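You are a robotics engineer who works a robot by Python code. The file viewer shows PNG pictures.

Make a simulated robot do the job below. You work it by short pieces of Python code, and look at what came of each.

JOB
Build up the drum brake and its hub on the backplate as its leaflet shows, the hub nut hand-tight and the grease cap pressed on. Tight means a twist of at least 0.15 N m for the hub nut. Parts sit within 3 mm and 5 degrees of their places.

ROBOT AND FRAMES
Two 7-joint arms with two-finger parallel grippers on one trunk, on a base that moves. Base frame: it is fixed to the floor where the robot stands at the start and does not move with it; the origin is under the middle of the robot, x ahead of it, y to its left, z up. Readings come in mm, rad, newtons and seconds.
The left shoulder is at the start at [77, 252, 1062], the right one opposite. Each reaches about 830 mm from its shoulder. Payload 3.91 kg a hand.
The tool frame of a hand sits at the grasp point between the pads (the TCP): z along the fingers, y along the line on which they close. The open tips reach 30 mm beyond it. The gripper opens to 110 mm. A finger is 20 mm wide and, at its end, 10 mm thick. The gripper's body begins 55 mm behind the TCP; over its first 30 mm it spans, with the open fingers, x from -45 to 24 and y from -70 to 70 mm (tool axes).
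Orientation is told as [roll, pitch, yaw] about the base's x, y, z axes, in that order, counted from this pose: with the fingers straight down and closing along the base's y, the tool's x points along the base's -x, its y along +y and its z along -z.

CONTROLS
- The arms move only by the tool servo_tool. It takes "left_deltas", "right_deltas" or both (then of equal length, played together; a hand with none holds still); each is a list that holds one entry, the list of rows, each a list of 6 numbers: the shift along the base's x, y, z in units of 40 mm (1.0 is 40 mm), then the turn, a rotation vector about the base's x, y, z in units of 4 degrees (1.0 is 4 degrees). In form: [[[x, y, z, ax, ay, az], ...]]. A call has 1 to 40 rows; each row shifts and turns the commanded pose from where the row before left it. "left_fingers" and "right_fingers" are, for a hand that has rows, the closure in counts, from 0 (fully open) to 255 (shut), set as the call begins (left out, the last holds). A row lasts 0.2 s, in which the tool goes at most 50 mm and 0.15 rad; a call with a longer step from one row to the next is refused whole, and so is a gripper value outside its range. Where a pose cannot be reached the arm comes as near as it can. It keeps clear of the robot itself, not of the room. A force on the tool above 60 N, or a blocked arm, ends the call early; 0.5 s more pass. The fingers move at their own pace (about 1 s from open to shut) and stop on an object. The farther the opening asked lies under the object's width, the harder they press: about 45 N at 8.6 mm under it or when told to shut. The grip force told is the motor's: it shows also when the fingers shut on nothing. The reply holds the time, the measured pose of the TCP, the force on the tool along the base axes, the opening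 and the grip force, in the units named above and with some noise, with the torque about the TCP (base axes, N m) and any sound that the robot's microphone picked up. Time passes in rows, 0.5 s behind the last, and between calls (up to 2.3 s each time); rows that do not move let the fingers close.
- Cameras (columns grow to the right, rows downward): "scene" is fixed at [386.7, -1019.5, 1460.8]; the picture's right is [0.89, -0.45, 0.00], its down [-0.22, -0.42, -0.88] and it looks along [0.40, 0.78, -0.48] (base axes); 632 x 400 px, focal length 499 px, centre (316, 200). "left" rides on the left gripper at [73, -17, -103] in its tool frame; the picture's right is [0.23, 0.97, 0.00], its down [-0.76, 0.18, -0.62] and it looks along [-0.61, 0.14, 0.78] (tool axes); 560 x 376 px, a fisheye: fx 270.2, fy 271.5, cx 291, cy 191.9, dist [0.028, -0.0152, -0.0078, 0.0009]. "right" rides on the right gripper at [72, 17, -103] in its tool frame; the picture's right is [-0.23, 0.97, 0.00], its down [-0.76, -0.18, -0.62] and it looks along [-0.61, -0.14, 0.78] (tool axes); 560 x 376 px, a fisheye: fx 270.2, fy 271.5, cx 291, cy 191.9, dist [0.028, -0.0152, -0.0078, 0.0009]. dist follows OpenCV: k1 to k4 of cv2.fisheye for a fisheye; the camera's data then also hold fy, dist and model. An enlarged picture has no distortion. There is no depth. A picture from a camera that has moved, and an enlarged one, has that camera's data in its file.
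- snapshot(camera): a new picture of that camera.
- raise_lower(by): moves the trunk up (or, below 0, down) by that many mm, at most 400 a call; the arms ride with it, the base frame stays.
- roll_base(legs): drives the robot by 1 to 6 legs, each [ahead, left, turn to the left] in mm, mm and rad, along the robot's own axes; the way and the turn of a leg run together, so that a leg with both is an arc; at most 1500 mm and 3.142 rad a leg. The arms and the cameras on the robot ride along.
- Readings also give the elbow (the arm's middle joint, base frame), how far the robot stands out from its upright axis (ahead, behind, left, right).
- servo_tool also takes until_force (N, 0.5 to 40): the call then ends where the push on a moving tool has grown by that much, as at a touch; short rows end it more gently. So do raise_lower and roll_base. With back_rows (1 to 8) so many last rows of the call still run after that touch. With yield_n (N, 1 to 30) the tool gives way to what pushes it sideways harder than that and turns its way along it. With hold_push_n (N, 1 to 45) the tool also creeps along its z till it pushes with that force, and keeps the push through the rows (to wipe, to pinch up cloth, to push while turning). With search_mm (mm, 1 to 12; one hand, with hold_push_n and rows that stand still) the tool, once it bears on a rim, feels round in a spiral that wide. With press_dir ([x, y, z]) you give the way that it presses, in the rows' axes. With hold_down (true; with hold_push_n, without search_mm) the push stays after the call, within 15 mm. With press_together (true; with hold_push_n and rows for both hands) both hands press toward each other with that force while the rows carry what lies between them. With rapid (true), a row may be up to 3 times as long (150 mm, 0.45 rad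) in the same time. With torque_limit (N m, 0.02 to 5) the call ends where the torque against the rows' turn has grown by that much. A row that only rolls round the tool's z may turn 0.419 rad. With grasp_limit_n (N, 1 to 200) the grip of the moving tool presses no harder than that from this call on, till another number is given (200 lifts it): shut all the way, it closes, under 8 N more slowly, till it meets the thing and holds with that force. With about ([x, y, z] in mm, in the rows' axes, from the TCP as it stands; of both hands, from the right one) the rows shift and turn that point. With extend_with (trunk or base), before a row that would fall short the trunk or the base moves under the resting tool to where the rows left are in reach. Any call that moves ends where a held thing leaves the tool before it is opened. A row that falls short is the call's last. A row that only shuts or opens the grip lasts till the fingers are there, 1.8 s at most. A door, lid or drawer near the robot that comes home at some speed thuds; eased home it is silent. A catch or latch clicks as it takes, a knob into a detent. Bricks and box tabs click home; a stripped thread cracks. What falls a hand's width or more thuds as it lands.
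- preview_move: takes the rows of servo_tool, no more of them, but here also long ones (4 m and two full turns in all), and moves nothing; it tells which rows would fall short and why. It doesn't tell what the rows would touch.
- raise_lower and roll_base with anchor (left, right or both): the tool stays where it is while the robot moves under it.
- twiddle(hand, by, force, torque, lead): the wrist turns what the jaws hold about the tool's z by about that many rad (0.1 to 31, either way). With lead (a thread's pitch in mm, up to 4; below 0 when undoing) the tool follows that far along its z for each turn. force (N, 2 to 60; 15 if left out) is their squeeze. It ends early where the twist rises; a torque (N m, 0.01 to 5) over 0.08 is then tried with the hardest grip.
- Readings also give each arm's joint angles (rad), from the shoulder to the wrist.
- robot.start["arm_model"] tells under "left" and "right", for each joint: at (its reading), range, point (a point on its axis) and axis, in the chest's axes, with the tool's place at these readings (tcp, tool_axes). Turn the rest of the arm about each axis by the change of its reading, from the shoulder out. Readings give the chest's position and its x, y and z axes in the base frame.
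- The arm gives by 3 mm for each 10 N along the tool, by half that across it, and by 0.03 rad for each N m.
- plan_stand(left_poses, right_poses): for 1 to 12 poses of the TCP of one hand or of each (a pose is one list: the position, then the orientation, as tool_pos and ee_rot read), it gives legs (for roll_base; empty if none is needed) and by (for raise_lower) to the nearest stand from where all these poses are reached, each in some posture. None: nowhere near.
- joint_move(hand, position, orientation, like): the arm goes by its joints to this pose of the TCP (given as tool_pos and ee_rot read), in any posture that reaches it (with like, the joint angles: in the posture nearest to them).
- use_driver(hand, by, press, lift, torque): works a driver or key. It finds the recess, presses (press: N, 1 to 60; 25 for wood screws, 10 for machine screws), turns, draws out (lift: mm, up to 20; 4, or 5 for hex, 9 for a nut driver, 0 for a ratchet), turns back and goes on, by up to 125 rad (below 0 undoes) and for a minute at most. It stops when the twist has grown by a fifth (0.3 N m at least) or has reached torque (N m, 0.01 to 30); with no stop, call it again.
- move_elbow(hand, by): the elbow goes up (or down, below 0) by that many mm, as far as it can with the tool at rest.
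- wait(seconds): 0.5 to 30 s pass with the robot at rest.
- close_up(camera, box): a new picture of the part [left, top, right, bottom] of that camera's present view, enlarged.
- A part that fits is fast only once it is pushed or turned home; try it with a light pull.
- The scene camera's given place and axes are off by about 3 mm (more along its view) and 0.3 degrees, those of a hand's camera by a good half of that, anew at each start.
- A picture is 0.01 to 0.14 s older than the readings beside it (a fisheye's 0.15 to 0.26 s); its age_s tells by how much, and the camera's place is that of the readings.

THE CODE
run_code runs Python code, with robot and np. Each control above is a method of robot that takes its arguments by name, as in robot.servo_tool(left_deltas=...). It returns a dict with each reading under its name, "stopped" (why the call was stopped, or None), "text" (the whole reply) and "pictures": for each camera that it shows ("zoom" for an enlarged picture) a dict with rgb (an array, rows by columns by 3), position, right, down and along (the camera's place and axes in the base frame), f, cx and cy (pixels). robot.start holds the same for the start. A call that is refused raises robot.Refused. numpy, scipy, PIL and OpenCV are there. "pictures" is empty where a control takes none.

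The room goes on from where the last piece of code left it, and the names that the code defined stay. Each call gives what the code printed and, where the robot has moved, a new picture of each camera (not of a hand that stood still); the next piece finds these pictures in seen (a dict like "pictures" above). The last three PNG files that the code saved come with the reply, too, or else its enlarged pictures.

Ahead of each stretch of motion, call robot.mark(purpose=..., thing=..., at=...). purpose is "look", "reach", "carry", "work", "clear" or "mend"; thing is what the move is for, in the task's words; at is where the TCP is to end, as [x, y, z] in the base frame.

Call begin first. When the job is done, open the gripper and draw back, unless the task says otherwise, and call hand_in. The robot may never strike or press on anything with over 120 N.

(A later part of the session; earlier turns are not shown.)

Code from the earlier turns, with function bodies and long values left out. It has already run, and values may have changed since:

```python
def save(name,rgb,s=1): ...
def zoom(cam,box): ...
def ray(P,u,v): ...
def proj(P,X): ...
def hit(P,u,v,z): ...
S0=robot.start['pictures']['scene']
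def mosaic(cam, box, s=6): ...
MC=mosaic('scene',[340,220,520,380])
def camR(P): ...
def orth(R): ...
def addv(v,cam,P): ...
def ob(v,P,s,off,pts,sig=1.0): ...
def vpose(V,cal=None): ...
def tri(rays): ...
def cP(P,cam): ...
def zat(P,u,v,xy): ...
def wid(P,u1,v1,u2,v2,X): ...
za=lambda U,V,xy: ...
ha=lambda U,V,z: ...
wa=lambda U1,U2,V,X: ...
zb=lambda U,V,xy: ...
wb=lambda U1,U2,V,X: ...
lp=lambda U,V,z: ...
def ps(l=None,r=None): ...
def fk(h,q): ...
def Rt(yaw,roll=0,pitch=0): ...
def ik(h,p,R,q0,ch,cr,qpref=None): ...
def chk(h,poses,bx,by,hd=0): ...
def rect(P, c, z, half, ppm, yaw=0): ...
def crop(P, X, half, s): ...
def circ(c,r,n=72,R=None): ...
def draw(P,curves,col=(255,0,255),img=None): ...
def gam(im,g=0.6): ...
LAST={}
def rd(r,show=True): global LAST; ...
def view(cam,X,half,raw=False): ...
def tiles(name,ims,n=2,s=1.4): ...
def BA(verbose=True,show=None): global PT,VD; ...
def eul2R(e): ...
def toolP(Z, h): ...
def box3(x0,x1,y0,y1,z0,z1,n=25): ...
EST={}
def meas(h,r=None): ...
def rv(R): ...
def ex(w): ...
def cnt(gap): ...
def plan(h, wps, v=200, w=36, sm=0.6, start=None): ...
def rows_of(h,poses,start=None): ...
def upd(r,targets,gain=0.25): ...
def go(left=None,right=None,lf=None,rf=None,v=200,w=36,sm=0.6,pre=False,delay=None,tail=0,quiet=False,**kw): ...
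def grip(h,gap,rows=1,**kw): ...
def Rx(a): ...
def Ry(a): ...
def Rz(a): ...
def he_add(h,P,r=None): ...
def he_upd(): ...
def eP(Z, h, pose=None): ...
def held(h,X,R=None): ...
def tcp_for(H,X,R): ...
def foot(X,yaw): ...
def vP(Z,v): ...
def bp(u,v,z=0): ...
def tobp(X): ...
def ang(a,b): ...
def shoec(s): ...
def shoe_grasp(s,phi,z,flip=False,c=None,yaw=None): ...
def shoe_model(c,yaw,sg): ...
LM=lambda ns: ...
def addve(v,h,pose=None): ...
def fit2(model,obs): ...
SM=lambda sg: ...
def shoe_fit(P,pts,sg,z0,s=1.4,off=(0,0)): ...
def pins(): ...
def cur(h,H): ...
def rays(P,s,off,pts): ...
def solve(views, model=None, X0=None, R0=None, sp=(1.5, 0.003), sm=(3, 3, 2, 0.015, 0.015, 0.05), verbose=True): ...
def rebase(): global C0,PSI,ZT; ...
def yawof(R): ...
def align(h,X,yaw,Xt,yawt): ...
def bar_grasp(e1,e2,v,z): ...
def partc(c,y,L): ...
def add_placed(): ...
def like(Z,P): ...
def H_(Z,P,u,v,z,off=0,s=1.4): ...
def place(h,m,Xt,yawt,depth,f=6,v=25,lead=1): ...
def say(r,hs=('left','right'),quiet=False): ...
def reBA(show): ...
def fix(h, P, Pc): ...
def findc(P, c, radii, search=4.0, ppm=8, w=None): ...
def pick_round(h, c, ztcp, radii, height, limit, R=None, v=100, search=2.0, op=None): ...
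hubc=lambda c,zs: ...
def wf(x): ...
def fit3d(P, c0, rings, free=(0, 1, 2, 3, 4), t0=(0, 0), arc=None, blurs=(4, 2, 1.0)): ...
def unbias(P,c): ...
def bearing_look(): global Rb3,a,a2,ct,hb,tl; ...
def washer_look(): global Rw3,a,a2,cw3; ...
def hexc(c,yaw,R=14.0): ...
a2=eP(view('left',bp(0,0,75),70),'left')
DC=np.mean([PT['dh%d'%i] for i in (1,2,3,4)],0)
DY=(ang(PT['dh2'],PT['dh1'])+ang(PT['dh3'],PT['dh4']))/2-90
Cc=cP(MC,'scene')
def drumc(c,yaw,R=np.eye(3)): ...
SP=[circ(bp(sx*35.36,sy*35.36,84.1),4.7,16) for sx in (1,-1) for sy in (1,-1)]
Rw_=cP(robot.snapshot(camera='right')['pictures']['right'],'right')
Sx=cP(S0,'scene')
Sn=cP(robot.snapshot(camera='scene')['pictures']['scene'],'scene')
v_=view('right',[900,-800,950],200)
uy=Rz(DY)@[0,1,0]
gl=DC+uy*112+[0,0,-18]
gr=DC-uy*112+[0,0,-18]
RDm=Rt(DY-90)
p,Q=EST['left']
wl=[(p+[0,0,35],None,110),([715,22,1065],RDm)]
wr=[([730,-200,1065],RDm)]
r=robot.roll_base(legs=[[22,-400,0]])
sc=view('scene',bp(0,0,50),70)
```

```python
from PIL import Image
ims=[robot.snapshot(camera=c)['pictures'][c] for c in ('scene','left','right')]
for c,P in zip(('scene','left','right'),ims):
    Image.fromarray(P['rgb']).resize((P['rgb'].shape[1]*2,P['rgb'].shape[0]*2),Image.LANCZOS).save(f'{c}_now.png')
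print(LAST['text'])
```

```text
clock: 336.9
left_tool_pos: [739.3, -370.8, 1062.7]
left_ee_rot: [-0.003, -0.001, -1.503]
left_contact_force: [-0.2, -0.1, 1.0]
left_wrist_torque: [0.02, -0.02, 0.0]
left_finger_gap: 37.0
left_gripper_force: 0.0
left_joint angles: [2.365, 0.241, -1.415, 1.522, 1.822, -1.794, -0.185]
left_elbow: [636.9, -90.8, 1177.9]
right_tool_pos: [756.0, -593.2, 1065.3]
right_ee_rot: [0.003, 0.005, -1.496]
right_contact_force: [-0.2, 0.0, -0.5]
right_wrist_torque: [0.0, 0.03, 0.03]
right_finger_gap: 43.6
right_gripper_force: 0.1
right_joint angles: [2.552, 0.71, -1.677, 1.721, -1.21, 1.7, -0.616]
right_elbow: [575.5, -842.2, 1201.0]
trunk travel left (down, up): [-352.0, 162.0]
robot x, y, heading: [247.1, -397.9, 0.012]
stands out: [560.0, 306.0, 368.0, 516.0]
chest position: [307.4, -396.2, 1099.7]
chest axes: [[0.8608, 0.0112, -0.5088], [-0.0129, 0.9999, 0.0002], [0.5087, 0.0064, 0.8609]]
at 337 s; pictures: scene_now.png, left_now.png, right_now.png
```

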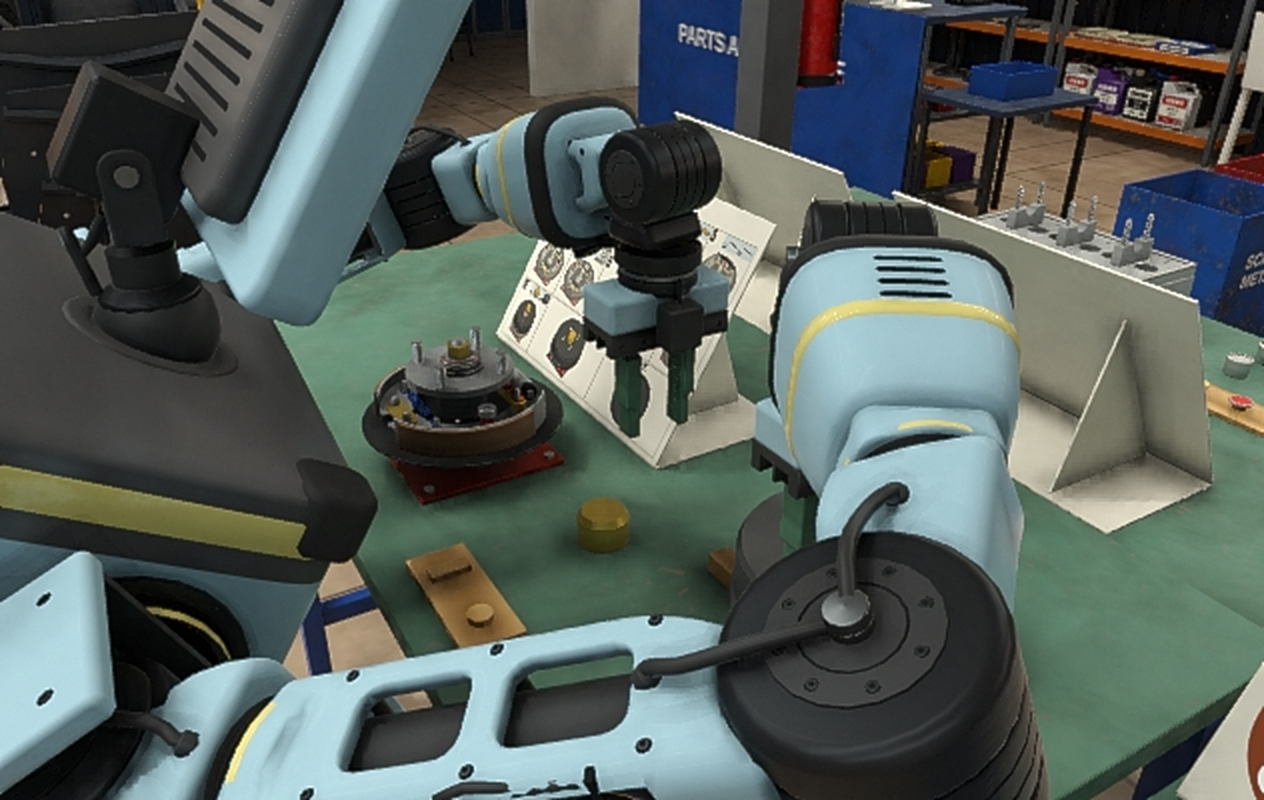

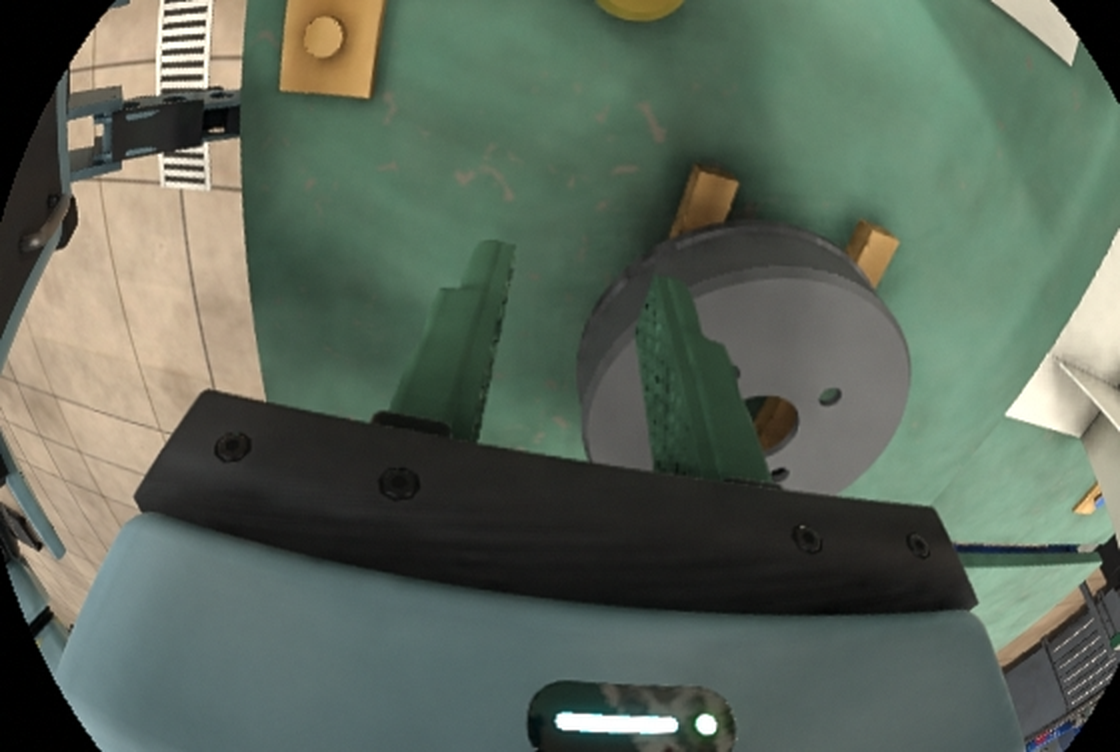

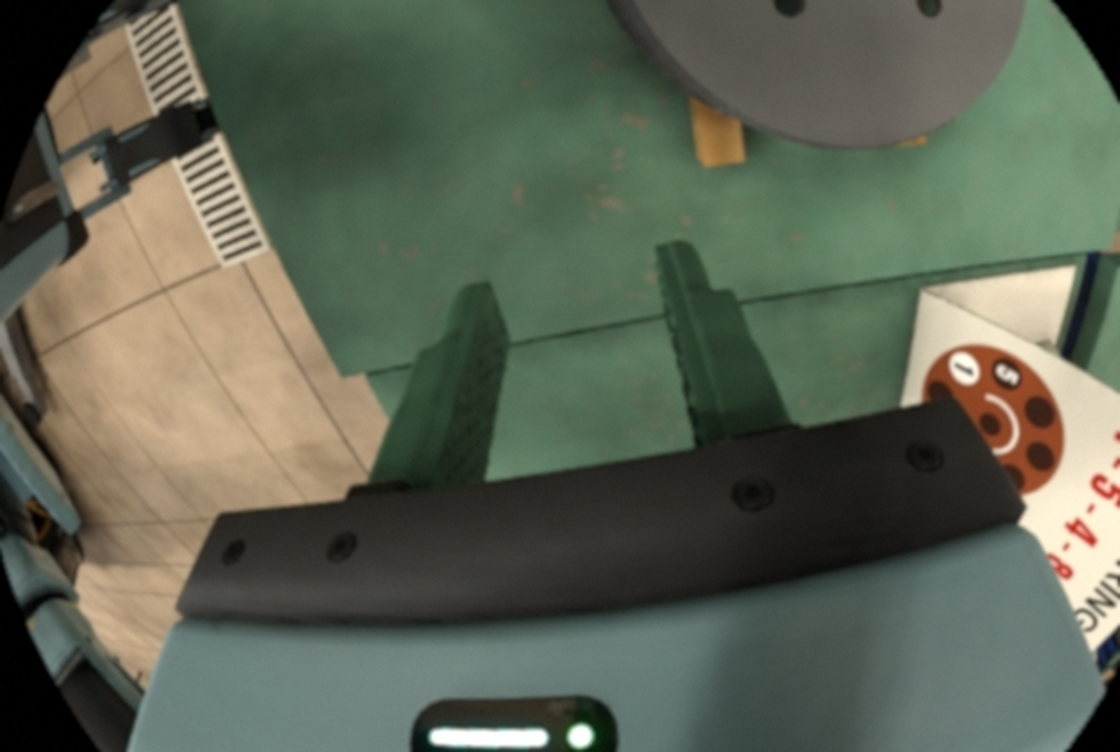

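```python
up=np.array([0,0,1.])
go(left=[(gl+[0,0,75],RDm),(gl,RDm)],right=[(gr+[0,0,75],RDm),(gr,RDm)],pre=True)
a=9*uy
go(left=[(gl-a,RDm),(gl-a+[0,0,145],RDm),(gl-a+[-210,0,145],RDm),(gl-a+[-210,0,30],RDm)],right=[(gr+a,RDm),(gr+a+[0,0,145],RDm),(gr+a+[-210,0,145],RDm),(gr+a+[-210,0,30],RDm)],pre=True,v=300)
# check DC from the present left picture
Z=view('left',DC,150); P=eP(Z,'left')
c,Rr,t=fit3d(P,DC,[(104,0)],free=(0,1))
print(c, c-DC)
tiles('a.png',[draw(P,[circ(DC,104,120),circ(DC+[0,0,-4],108,120),circ(DC+[0,0,-53],108,120),circ(DC+[0,0,-62.5],111,120),circ(DC,27.7,40)])],1,1.6)
```

```text
9 rows every row is in reach
15 rows every row is in reach
[ 882.14 -476.33  932.43] [-7.55  6.86  0.  ]
at 337 s; pictures: scene, a.png
```

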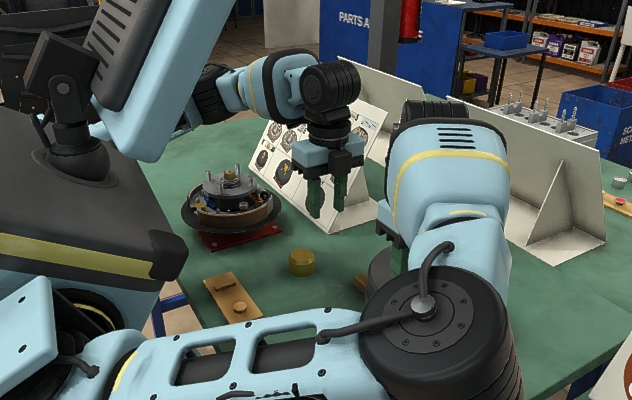

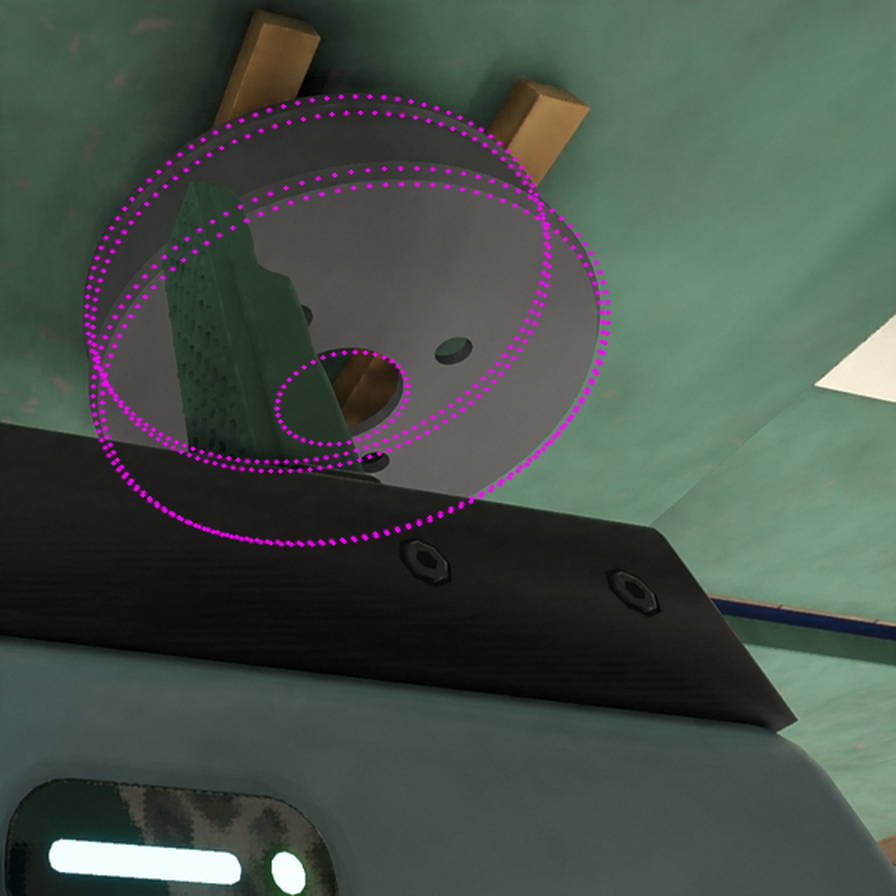

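```python
robot.mark(purpose='reach',thing='drum',at=[float(x) for x in gr])
o=np.array([-2,1,0.])
r=go(left=[(gl+o+[-25,0,85],RDm),(gl+o+[0,0,58],RDm)],right=[(gr+o+[-25,0,85],RDm),(gr+o+[0,0,58],RDm)],lf=110,rf=110,v=180,grasp_limit_n=200)
ZL=view('left',DC+[0,60,0],130); ZR=view('right',DC+[0,-60,0],130)
def drumc2(c,yaw,R=np.eye(3)):
    L=[circ([0,0,0],104,120),circ([0,0,-4],108,120),circ([0,0,-53],108,120),circ([0,0,-54.5],111,120),circ([0,0,-62.5],111,120),circ([0,0,0],27.7,40)]+[circ([sx*35.36,sy*35.36,0],7.2,16) for sx in (1,-1) for sy in (1,-1)]
    return [np.array(c)+x@(R@Rz(yaw)).T for x in L]
PL=eP(ZL,'left');PR=eP(ZR,'right')
tiles('a.png',[draw(PL,drumc2(DC,DY)),draw(PR,drumc2(DC,DY))],2,1.4)
```

```text
l pos [ 882.  -370.   973.8] est [ 880.8 -370.3  972.8] rpy [ -0.3  -0.1 -86.2] F [0.7, -0.1, 0.1] T [0.06, -0.01, 0.0] gap 109.6 0.1
r pos [ 896.  -593.5  974. ] est [ 895.2 -593.8  972.8] rpy [  0.1  -0.1 -86.2] F [0.3, 0.0, 0.1] T [0.01, -0.01, 0.01] gap 109.8 0.0
at 339 s; pictures: scene, right, left, a.png
```

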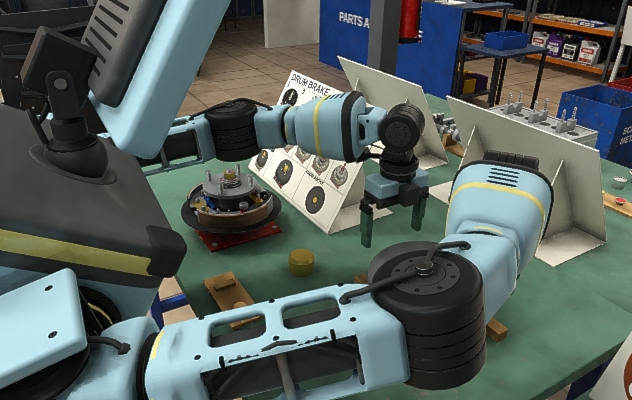

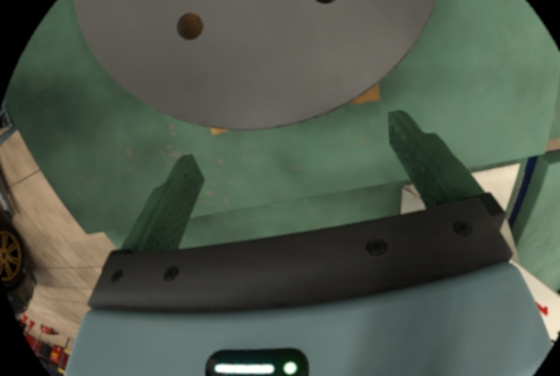

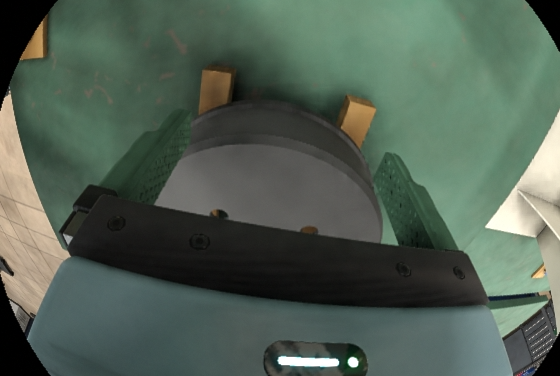

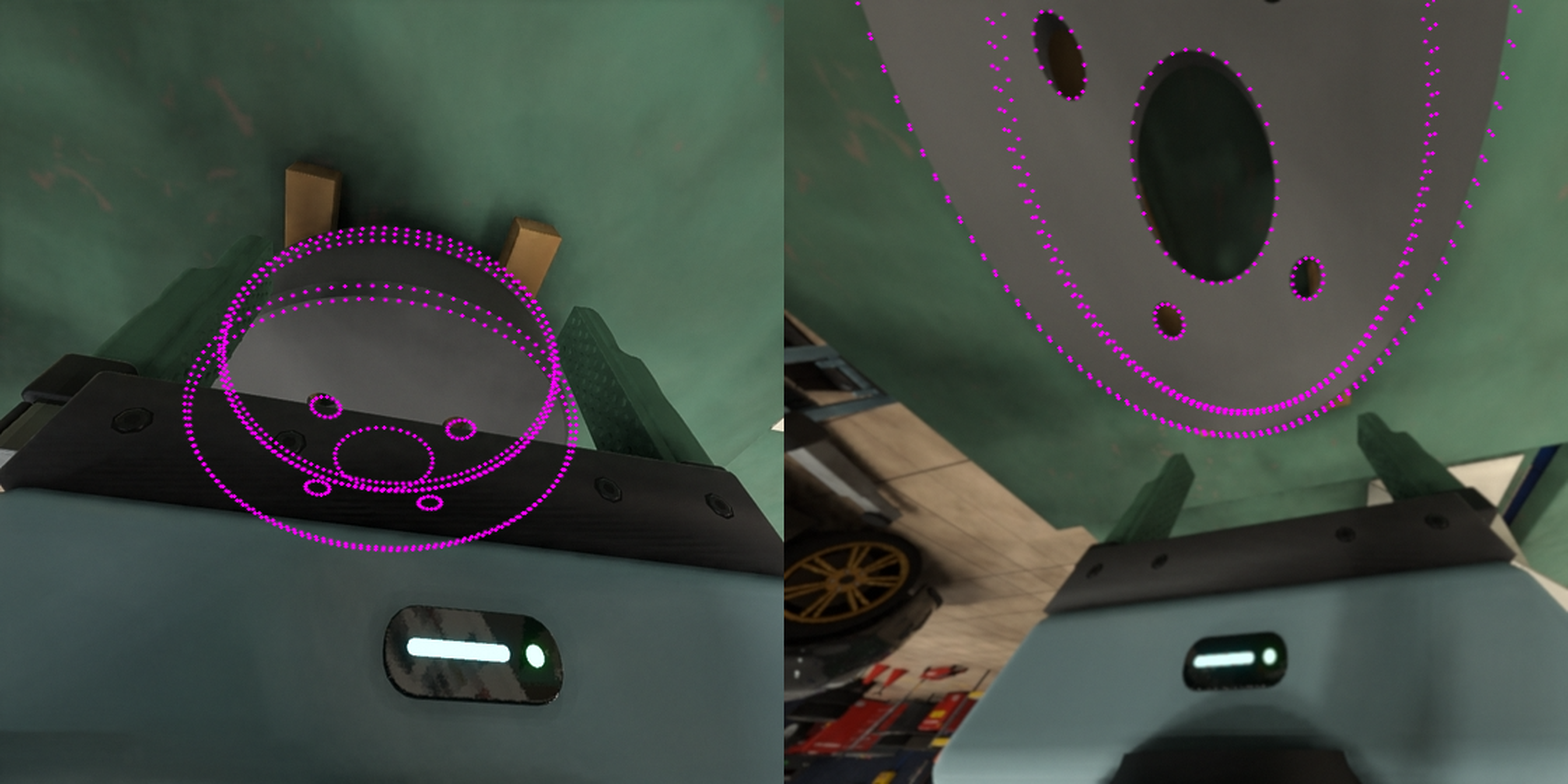

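```python
ZL2=view('left',DC+[0,85,-10],80); PL2=eP(ZL2,'left')
cl,_,_=fit3d(PL2,DC,[(104,0),(108,-4),(111,-62.5)],free=(0,1),arc=(55,125),blurs=(3,1.5,1))
cr,_,_=fit3d(PR,DC,[(27.7,0)],free=(0,1),blurs=(3,1.5,1))
print(cl-DC,cr-DC)
hs=[DC+Rz(DY)@[sx*35.36,sy*35.36,0] for sx,sy in((1,-1),(-1,-1),(-1,1))]
for h_ in hs:
    c,_,_=fit3d(PR,h_,[(7.2,0)],free=(0,1),blurs=(2,1)); print(c-h_)
tiles('a.png',[gam(draw(PL2,drumc2(cl,DY)),0.7),gam(PL2['rgb'],0.6)],2,1.4)
```

```text
[-2.9   0.31  0.  ] [-0.7   0.05  0.  ]
[-1.08  0.48  0.  ]
[-0.24  0.72  0.  ]
[-0.07 -0.16  0.  ]
at 339 s; pictures: a.png
```

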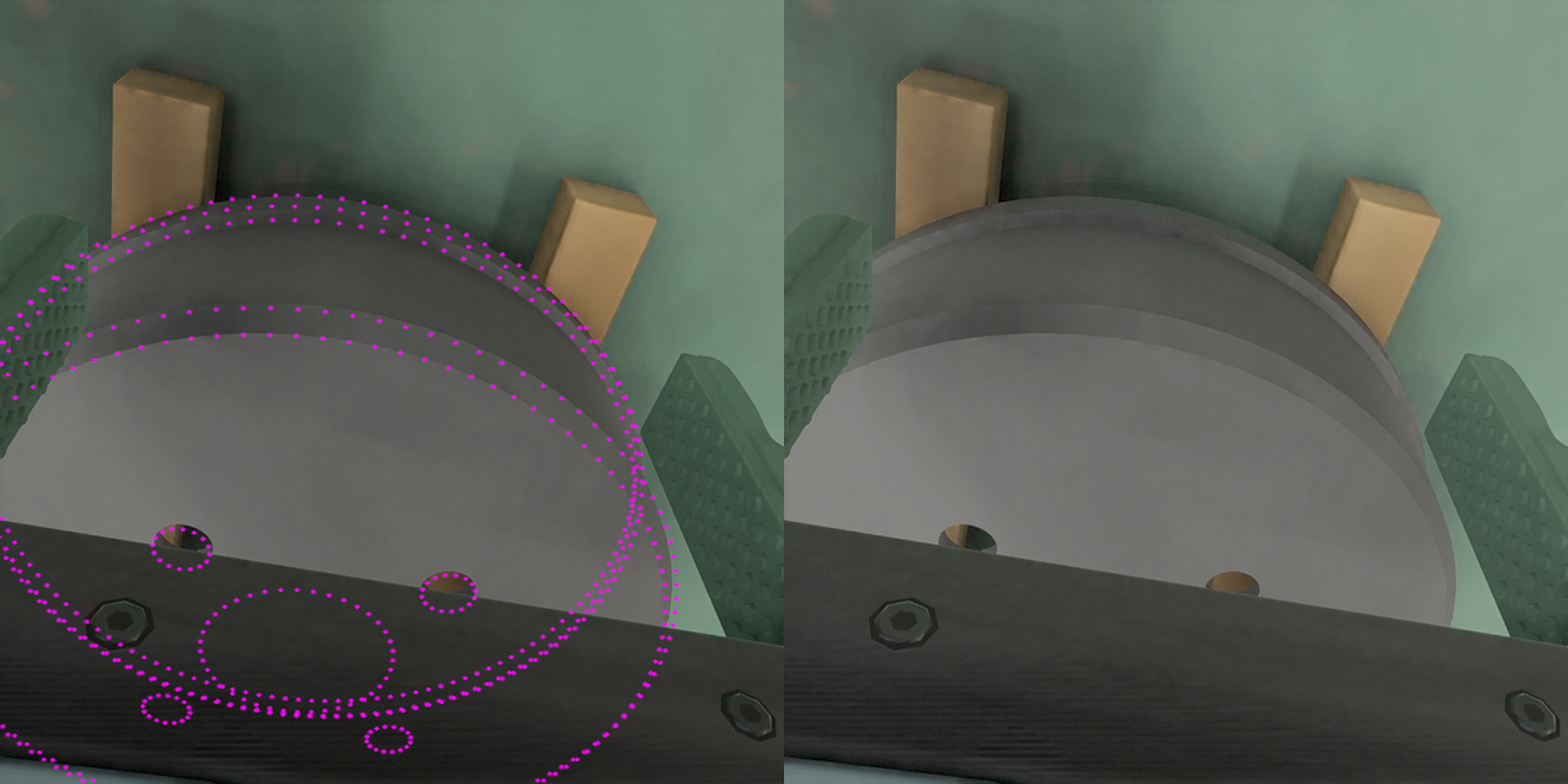

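```python
cl=DC+[-2.6,0.6,0]; cr=DC+[-0.6,0.3,0]
zt=-18
r=go(left=[(cl+111*uy+[0,0,5],RDm),(cl+106.5*uy+[0,0,zt],RDm)],right=[(cr-111*uy+[0,0,5],RDm),(cr-106.5*uy+[0,0,zt],RDm)],v=90,sm=0.4)
if not r['stopped'] and max(np.abs(r['left_contact_force']).max(),np.abs(r['right_contact_force']).max())<5:
    robot.mark(purpose='carry',thing='drum',at=[float(x) for x in (bp(0,0,46)-103*uy)])
    ab=(EST['left'][0]-EST['right'][0])/2
    z6=[[[0.]*6]*5]
    r=robot.servo_tool(left_deltas=z6,right_deltas=z6,hold_push_n=42,press_together=True,about=[float(x) for x in ab])
    rd(r,False); print(r['text'])
```

```text
l pos [ 879.4 -376.3  914.4] est [ 880.  -376.3  914.4] rpy [ -0.2   0.  -86.1] F [0.2, 0.3, 0.7] T [0.0, 0.01, 0.0] gap 109.6 0.1
r pos [ 896.2 -588.2  913.1] est [ 896.  -588.9  914.1] rpy [  0.1  -0.1 -86.2] F [-0.2, -0.6, 0.9] T [0.04, 0.0, -0.02] gap 109.8 0.1
clock: 341.5
left_tool_pos: [883.2, -378.0, 914.3]
left_ee_rot: [-0.005, 0.007, -1.504]
left_contact_force: [-10.8, 44.2, 2.8]
left_mean force: [-6.78, 25.63, 1.79]
left_wrist_torque: [-0.4, -0.05, -0.64]
left_finger_gap: 110.0
left_gripper_force: 0.9
left_joint angles: [2.1, -0.024, -1.525, 0.805, 1.538, -1.611, -0.691]
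left_elbow: [650.0, -178.3, 1095.4]
right_tool_pos: [896.6, -586.1, 913.3]
right_ee_rot: [0.001, -0.007, -1.505]
right_contact_force: [2.1, -40.3, 2.0]
right_mean force: [1.65, -23.49, 0.76]
right_wrist_torque: [0.38, 0.04, 0.53]
right_finger_gap: 110.0
right_gripper_force: 1.7
right_joint angles: [2.206, 0.431, -1.749, 1.119, -1.431, 1.497, -0.951]
right_elbow: [641.0, -755.2, 1123.6]
left joints allow a turn about the tool's z of: [2.269, -3.665]
right joints allow a turn about the tool's z of: [4.014, -2.094]
trunk travel left (down, up): [-357.0, 157.0]
robot x, y, heading: [247.1, -398.0, 0.012]
stands out: [713.0, 305.0, 308.0, 438.0]
chest position: [303.3, -395.3, 1104.2]
chest axes: [[0.8643, 0.0111, -0.5029], [-0.0129, 0.9999, -0.0002], [0.5028, 0.0067, 0.8644]]
at 342 s; pictures: scene, right, left
```

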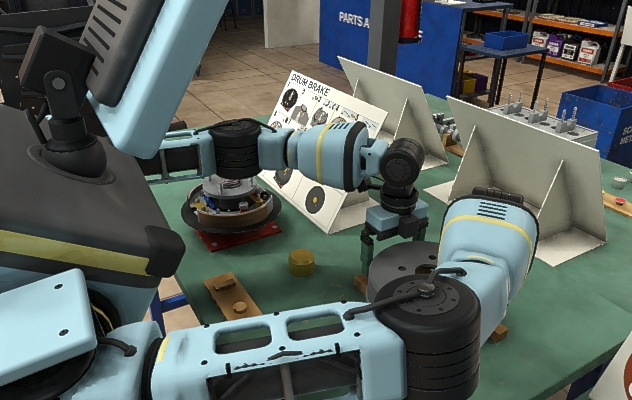

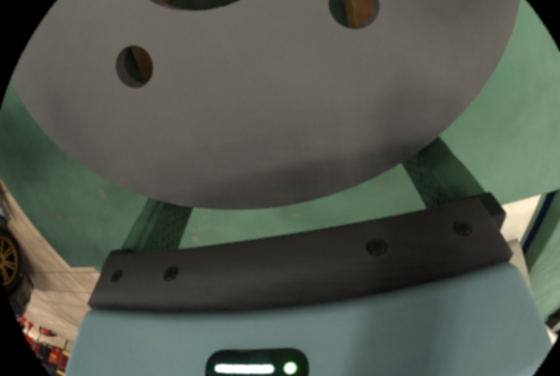

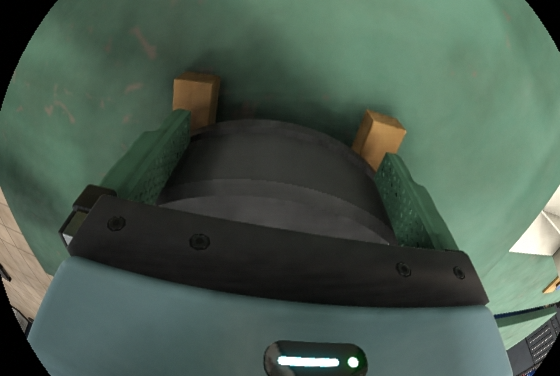

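```python
def mid():
    return (meas('left')[0]+meas('right')[0])/2
def both(steps,push=42,turn=None,show=True,**kw):
    # steps: list of [dx,dy,dz,(rx,ry,rz deg)] per row for the drum's middle
    rows=[[float(x) for x in np.r_[np.array(s[:3])/40,np.array(s[3:] if len(s)>3 else [0,0,0])/4]] for s in steps]
    ab=(meas('left')[0]-meas('right')[0])/2
    r=robot.servo_tool(left_deltas=[rows],right_deltas=[rows],hold_push_n=push,press_together=True,about=[float(x) for x in ab],**kw)
    rd(r,False)
    for h in ('left','right'): EST[h]=meas(h)
    say(r); print(' mid',mid().round(1),'dist',np.linalg.norm(meas('left')[0]-meas('right')[0]).round(1),'Fsum',(np.array(r['left_contact_force'])+r['right_contact_force']).round(1), r.get('left_mean force'), r.get('right_mean force'))
    return r
for h in ('left','right'): EST[h]=meas(h)
# drum in the right camera before the lift
def drum_in_right(c0,yaw,show=None):
    Z=view('right',c0+Rz(yaw)@[0,-52,0],62); P=eP(Z,'right'); return P
P0=drum_in_right(DC,DY)
r=both([[0,0,z] for z in (1,2,3,4,3,2,0,0)])
P1=drum_in_right(DC+[0,0,15],DY)
tiles('a.png',[draw(P0,drumc2(DC,DY)),draw(P1,drumc2(DC+[0,0,15],DY))],2,1.4)
```

```text
l pos [ 885.6 -380.2  917.9] est [ 885.6 -380.2  917.9] rpy [ -0.2   0.9 -86.5] F [-5.2, 42.5, -17.9] T [-0.28, -0.04, -0.86] gap 110.1 1.8
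r pos [ 897.2 -586.8  915.6] est [ 897.2 -586.8  915.6] rpy [ -0.5  -0.7 -86.7] F [4.5, -42.2, -16.4] T [0.41, 0.08, 0.33] gap 110.1 1.7
 mid [ 891.4 -483.5  916.8] dist 206.9 Fsum [ -0.7   0.3 -34.3] [-5.13, 41.69, -16.73] [4.6, -41.92, -15.93]
at 344 s; pictures: scene, right, left, a.png
```

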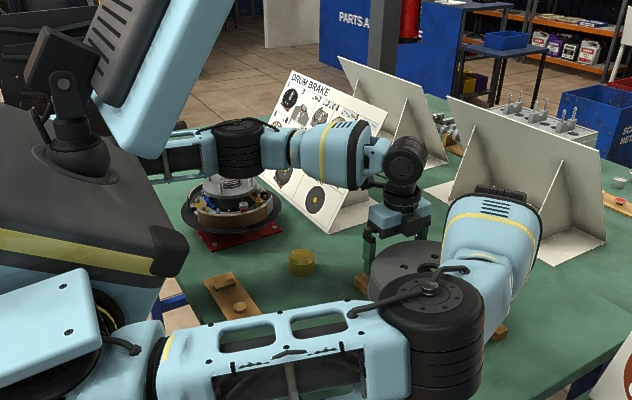

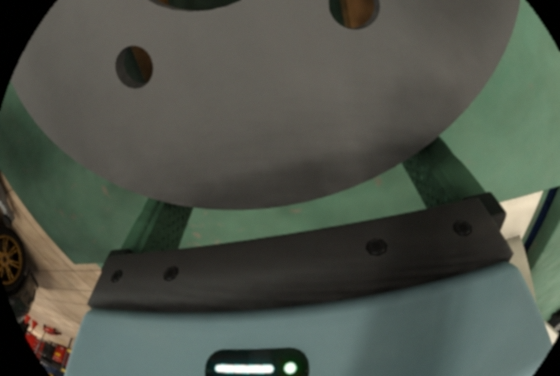

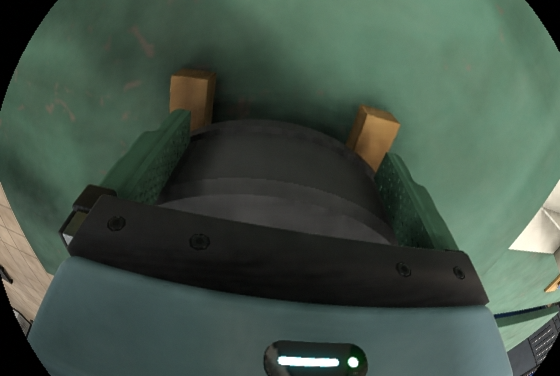

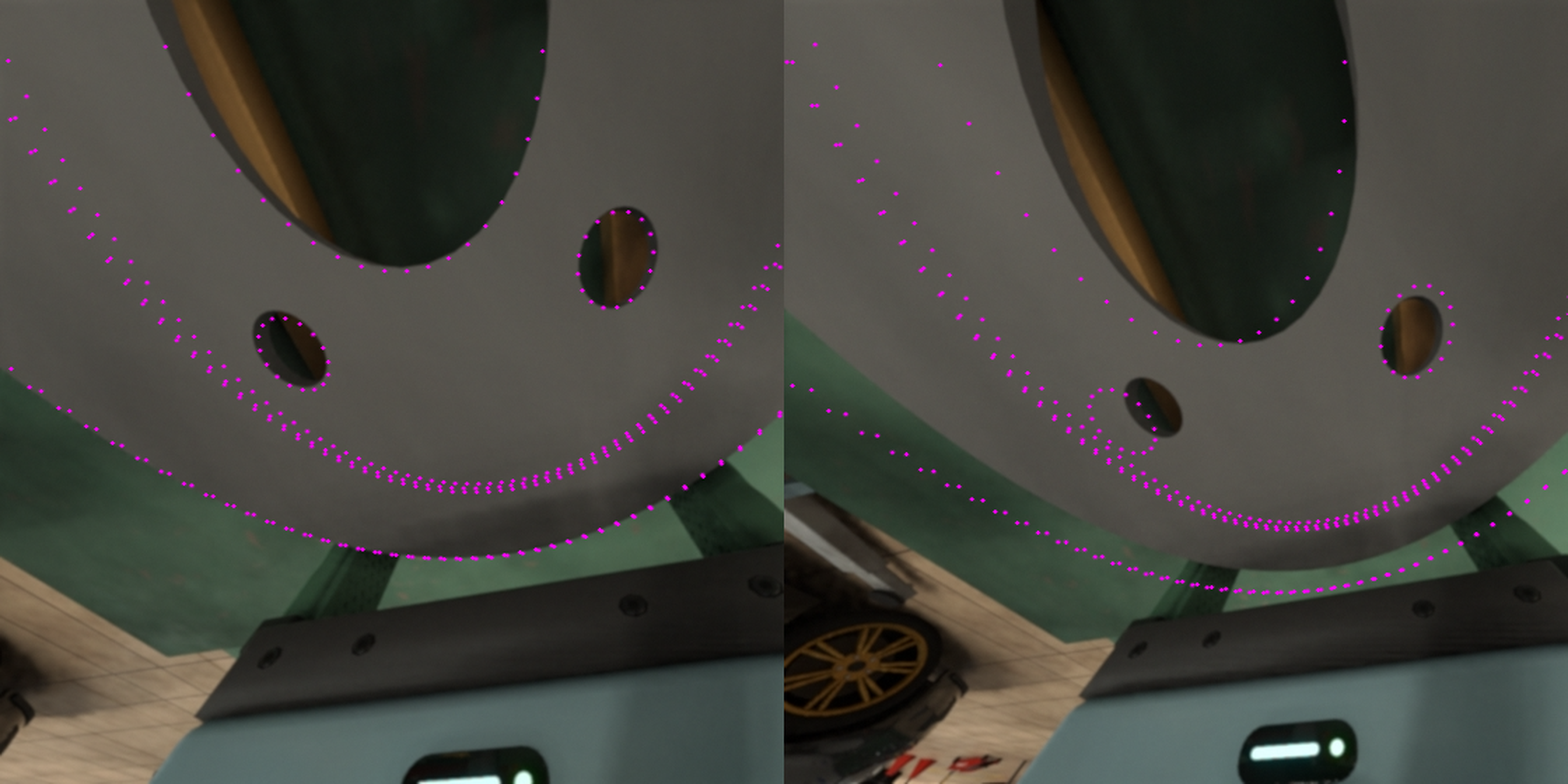

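```python
R0raw=seen['right']['rgb'].copy(); L0raw=seen['left']['rgb'].copy()
r=both([[0,0,z] for z in (3,6,9,9,6,2)])
Rn=robot.snapshot(camera='right')['pictures']['right']['rgb']; Ln=robot.snapshot(camera='left')['pictures']['left']['rgb']
def anag(a,b):
    ga=gam(a,0.6).mean(2); gb=gam(b,0.6).mean(2); return np.stack([ga,gb,gb],2).astype(np.uint8)
tiles('a.png',[anag(R0raw,Rn),anag(L0raw,Ln)],2,1.4)
```

```text
l pos [ 886.1 -379.2  952.9] est [ 886.1 -379.2  952.9] rpy [ -0.1   1.  -86.4] F [-3.6, 42.0, -17.1] T [-0.12, -0.05, -0.63] gap 110.1 1.5
r pos [ 898.7 -586.4  951.5] est [ 898.7 -586.4  951.5] rpy [ -0.5  -0.6 -86.5] F [3.6, -40.9, -17.1] T [0.19, 0.06, 0.4] gap 110.0 1.4
 mid [ 892.4 -482.8  952.2] dist 207.6 Fsum [  0.    1.1 -34.2] None None
at 345 s; pictures: scene, right, left, a.png
```

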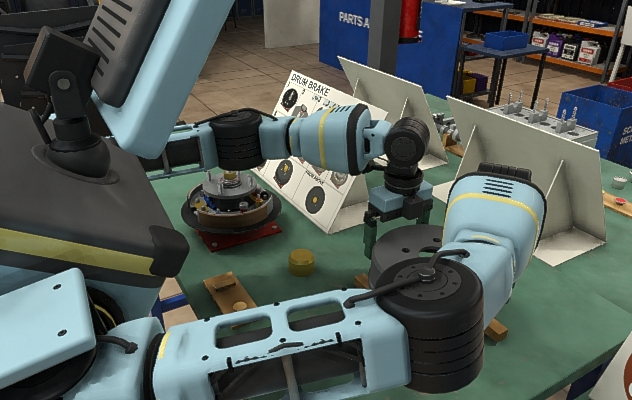

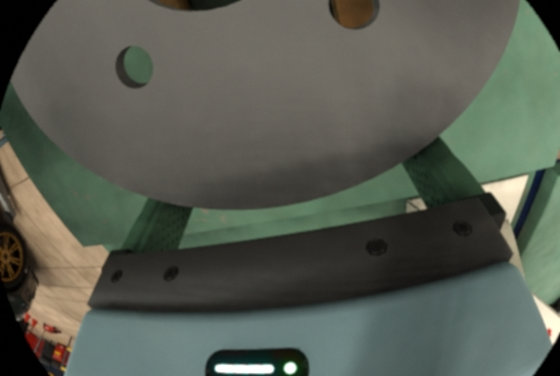

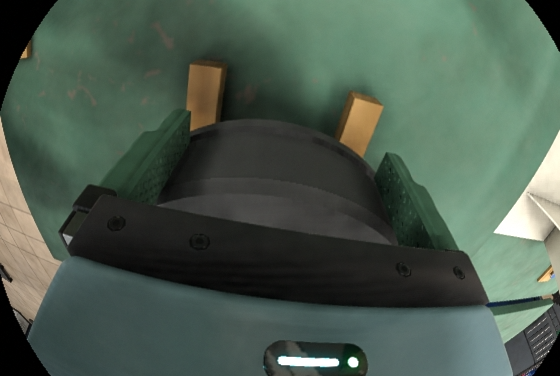

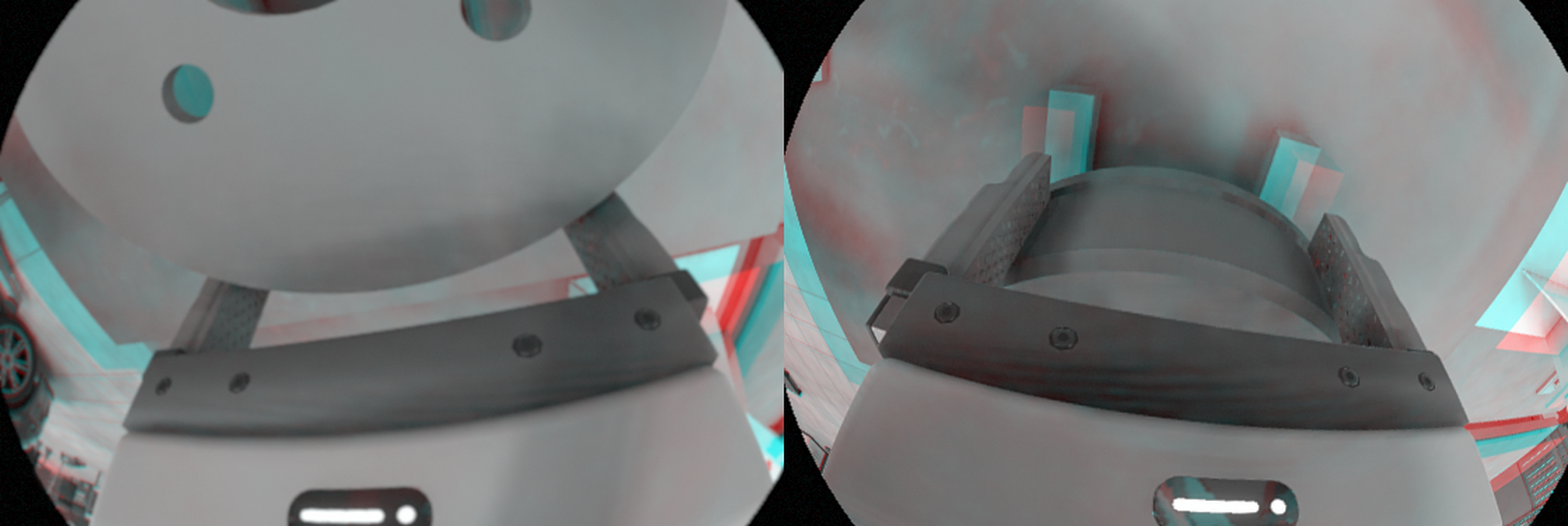

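```python
def smooth_steps(wps,v=150,sm=0.8):
    Pn=plan('left',[(np.array(w,float),np.eye(3)) for w in wps],v,36,sm,start=(np.zeros(3),np.eye(3)))
    p=np.zeros(3);out=[]
    for q,_ in Pn: out.append(q-p); p=q
    return out
m=mid()
tgt=np.array([672,-443,1058])-m
st=smooth_steps([[-30,5,45],tgt],v=140,sm=1.0)
print(np.round(st,1))
rows=[[float(x) for x in np.r_[s/40,0,0,0]] for s in st]
print(robot.preview_move(left_deltas=[rows],right_deltas=[rows])['text'])
dn=[[0,0,-1,0,0,0]]*3
print(robot.preview_move(left_deltas=[rows+dn],right_deltas=[rows+dn])['text'])
```

```text
[[ -0.5   0.1   0.8]
 [ -2.9   0.5   4.4]
 [ -7.    1.2   9.6]
 [-12.6   2.2  13.5]
 [-18.2   3.2  14.2]
 [-22.    3.9  11.8]
 [-24.1   4.4   9. ]
 [-24.8   4.5   8. ]
 [-24.9   4.5   7.9]
 [-24.8   4.5   7.9]
 [-23.2   4.2   7.4]
 [-18.2   3.3   5.8]
 [-11.4   2.1   3.6]
 [ -4.9   0.9   1.6]
 [ -0.9   0.2   0.3]]
every row is in reach
every row is in reach
at 345 s; pictures: scene
```

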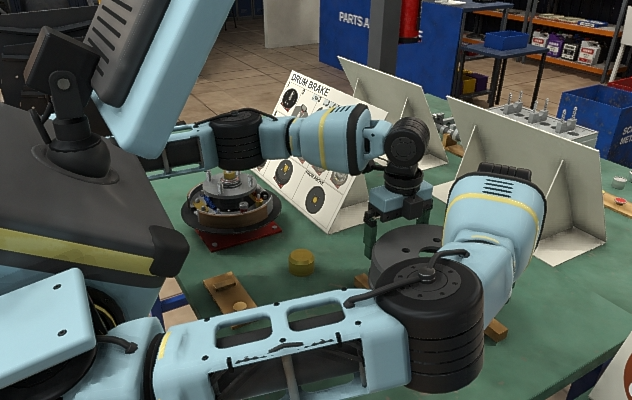

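```python
r=both(st)
Rn=robot.snapshot(camera='right')['pictures']['right']['rgb']; Ln=robot.snapshot(camera='left')['pictures']['left']['rgb']
tiles('a.png',[anag(R0raw,Rn),anag(L0raw,Ln)],2,1.4)
print(r['text'])
```

```text
l pos [ 662.2 -339.4 1061.3] est [ 662.2 -339.4 1061.3] rpy [ -0.1   0.9 -85.9] F [-2.5, 43.2, -16.9] T [-0.13, 0.04, -0.02] gap 110.1 2.1
r pos [ 677.1 -546.  1060.6] est [ 677.1 -546.  1060.6] rpy [ -0.6  -0.8 -86.1] F [1.5, -43.5, -17.0] T [0.21, -0.02, 0.31] gap 110.1 1.7
 mid [ 669.7 -442.7 1060.9] dist 207.1 Fsum [ -1.   -0.3 -33.9] None None
clock: 348.8
left_tool_pos: [662.2, -339.4, 1061.3]
left_ee_rot: [-0.002, 0.015, -1.499]
left_contact_force: [-2.5, 43.2, -16.9]
left_wrist_torque: [-0.13, 0.04, -0.02]
left_finger_gap: 110.1
left_gripper_force: 2.1
left_joint angles: [2.243, 0.349, -1.234, 1.881, 1.829, -1.906, 0.087]
left_elbow: [634.6, -51.6, 1147.1]
right_tool_pos: [677.1, -546.0, 1060.6]
right_ee_rot: [-0.01, -0.014, -1.502]
right_contact_force: [1.5, -43.5, -17.0]
right_wrist_torque: [0.21, -0.02, 0.31]
right_finger_gap: 110.1
right_gripper_force: 1.7
right_joint angles: [2.494, 0.691, -1.539, 1.995, -1.171, 1.712, -0.293]
right_elbow: [581.8, -834.0, 1200.6]
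left joints allow a turn about the tool's z of: [2.967, -3.142]
right joints allow a turn about the tool's z of: [3.491, -2.793]
trunk travel left (down, up): [-357.0, 157.0]
robot x, y, heading: [247.1, -398.0, 0.012]
stands out: [496.0, 303.0, 405.0, 505.0]
chest position: [306.8, -396.3, 1102.9]
chest axes: [[0.8629, 0.0113, -0.5053], [-0.0129, 0.9999, 0.0002], [0.5052, 0.0063, 0.863]]
at 349 s; pictures: scene, right, left, a.png
```

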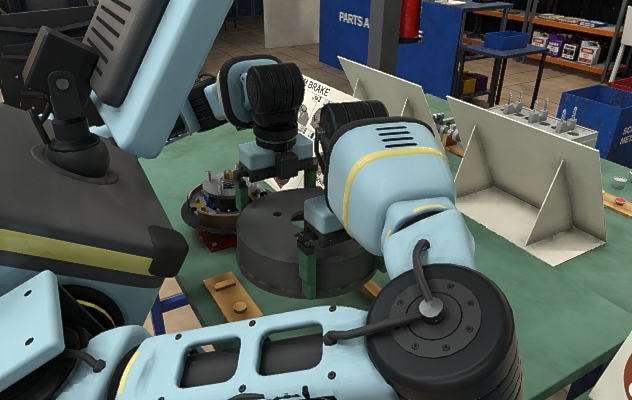

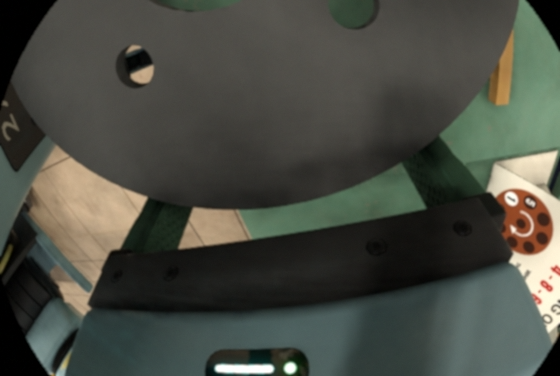

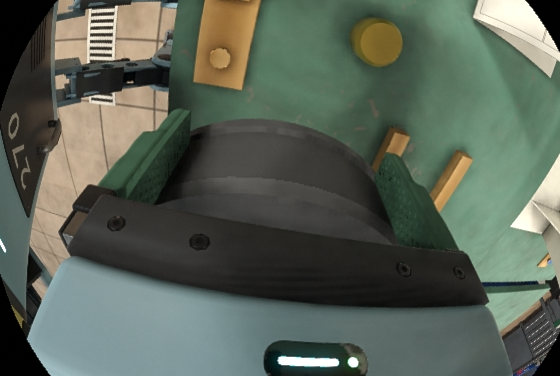

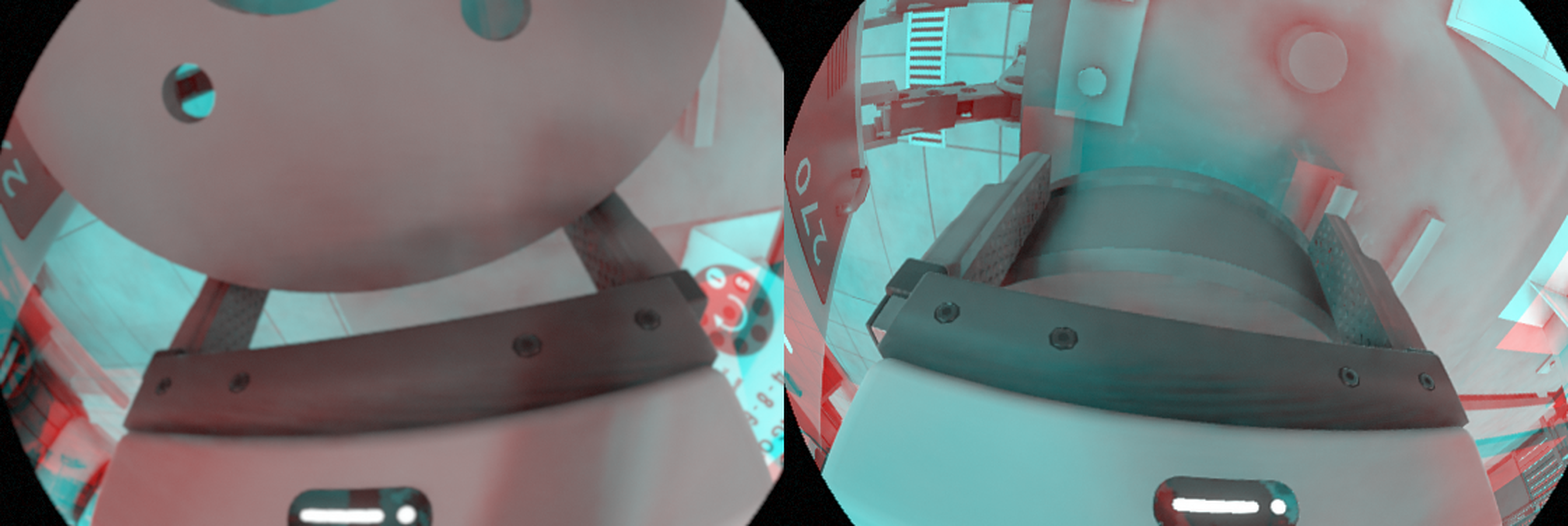

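```python
Z=zoom('scene',[0,220,300,400])
P=cP(S0,'scene')
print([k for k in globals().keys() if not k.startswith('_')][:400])
tiles('a.png',[gam(Z['rgb'],0.7),S0['rgb']],2,1.3)
```

```text
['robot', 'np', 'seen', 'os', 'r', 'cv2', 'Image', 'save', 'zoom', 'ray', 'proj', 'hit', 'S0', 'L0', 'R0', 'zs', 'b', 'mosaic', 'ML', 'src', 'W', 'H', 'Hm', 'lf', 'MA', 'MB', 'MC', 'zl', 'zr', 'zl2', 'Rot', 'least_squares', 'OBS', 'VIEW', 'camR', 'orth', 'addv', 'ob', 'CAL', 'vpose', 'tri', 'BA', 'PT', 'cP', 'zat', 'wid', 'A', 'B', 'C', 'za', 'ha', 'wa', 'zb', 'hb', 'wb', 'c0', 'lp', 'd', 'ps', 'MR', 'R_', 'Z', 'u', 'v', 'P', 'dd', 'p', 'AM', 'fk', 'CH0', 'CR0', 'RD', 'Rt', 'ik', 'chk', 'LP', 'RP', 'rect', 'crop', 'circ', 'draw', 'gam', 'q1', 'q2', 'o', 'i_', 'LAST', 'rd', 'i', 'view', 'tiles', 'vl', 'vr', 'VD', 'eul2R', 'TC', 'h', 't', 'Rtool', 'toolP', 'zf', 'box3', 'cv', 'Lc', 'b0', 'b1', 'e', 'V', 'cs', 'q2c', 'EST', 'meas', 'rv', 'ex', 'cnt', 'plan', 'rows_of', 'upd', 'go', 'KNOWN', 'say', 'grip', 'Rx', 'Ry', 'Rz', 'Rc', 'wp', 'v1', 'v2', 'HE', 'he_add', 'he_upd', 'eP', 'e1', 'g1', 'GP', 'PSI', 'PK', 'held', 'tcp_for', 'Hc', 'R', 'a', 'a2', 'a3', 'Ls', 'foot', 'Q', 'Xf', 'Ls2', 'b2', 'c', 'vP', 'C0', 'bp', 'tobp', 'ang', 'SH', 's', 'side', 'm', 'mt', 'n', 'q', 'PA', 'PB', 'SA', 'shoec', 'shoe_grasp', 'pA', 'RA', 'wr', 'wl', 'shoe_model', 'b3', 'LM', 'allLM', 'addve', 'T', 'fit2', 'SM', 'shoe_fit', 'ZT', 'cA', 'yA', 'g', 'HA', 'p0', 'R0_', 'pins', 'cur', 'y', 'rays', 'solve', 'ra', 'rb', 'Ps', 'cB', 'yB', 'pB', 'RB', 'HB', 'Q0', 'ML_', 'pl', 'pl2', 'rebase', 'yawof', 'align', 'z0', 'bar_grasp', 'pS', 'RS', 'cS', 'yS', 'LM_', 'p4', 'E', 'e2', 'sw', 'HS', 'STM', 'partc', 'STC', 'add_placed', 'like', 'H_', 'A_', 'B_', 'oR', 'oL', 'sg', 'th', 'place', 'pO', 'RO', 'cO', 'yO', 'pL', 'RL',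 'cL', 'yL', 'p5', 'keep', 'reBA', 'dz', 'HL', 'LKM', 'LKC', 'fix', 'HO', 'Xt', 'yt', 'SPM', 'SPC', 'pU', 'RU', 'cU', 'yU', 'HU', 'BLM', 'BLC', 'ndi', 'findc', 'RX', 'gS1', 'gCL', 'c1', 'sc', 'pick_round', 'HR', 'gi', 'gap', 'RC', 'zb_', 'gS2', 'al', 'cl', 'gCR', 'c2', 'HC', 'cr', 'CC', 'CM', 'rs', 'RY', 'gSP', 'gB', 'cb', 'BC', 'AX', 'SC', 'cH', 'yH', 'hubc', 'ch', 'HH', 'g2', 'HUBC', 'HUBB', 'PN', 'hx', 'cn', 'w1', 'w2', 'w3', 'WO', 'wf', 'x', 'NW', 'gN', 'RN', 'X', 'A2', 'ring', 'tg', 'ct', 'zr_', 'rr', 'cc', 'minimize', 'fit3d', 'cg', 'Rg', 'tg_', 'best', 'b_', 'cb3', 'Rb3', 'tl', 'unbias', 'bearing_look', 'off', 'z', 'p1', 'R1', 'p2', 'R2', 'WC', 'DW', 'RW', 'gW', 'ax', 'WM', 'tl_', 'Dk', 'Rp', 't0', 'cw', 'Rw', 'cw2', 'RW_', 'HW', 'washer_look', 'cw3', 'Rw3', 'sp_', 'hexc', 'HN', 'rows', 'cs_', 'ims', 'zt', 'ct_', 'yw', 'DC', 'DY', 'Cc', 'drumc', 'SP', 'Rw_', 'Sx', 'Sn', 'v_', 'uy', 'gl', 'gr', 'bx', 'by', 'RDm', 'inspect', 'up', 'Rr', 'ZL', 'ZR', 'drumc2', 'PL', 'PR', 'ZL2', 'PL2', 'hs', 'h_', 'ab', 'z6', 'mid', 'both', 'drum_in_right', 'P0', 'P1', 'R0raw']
at 349 s; pictures: a.png
```

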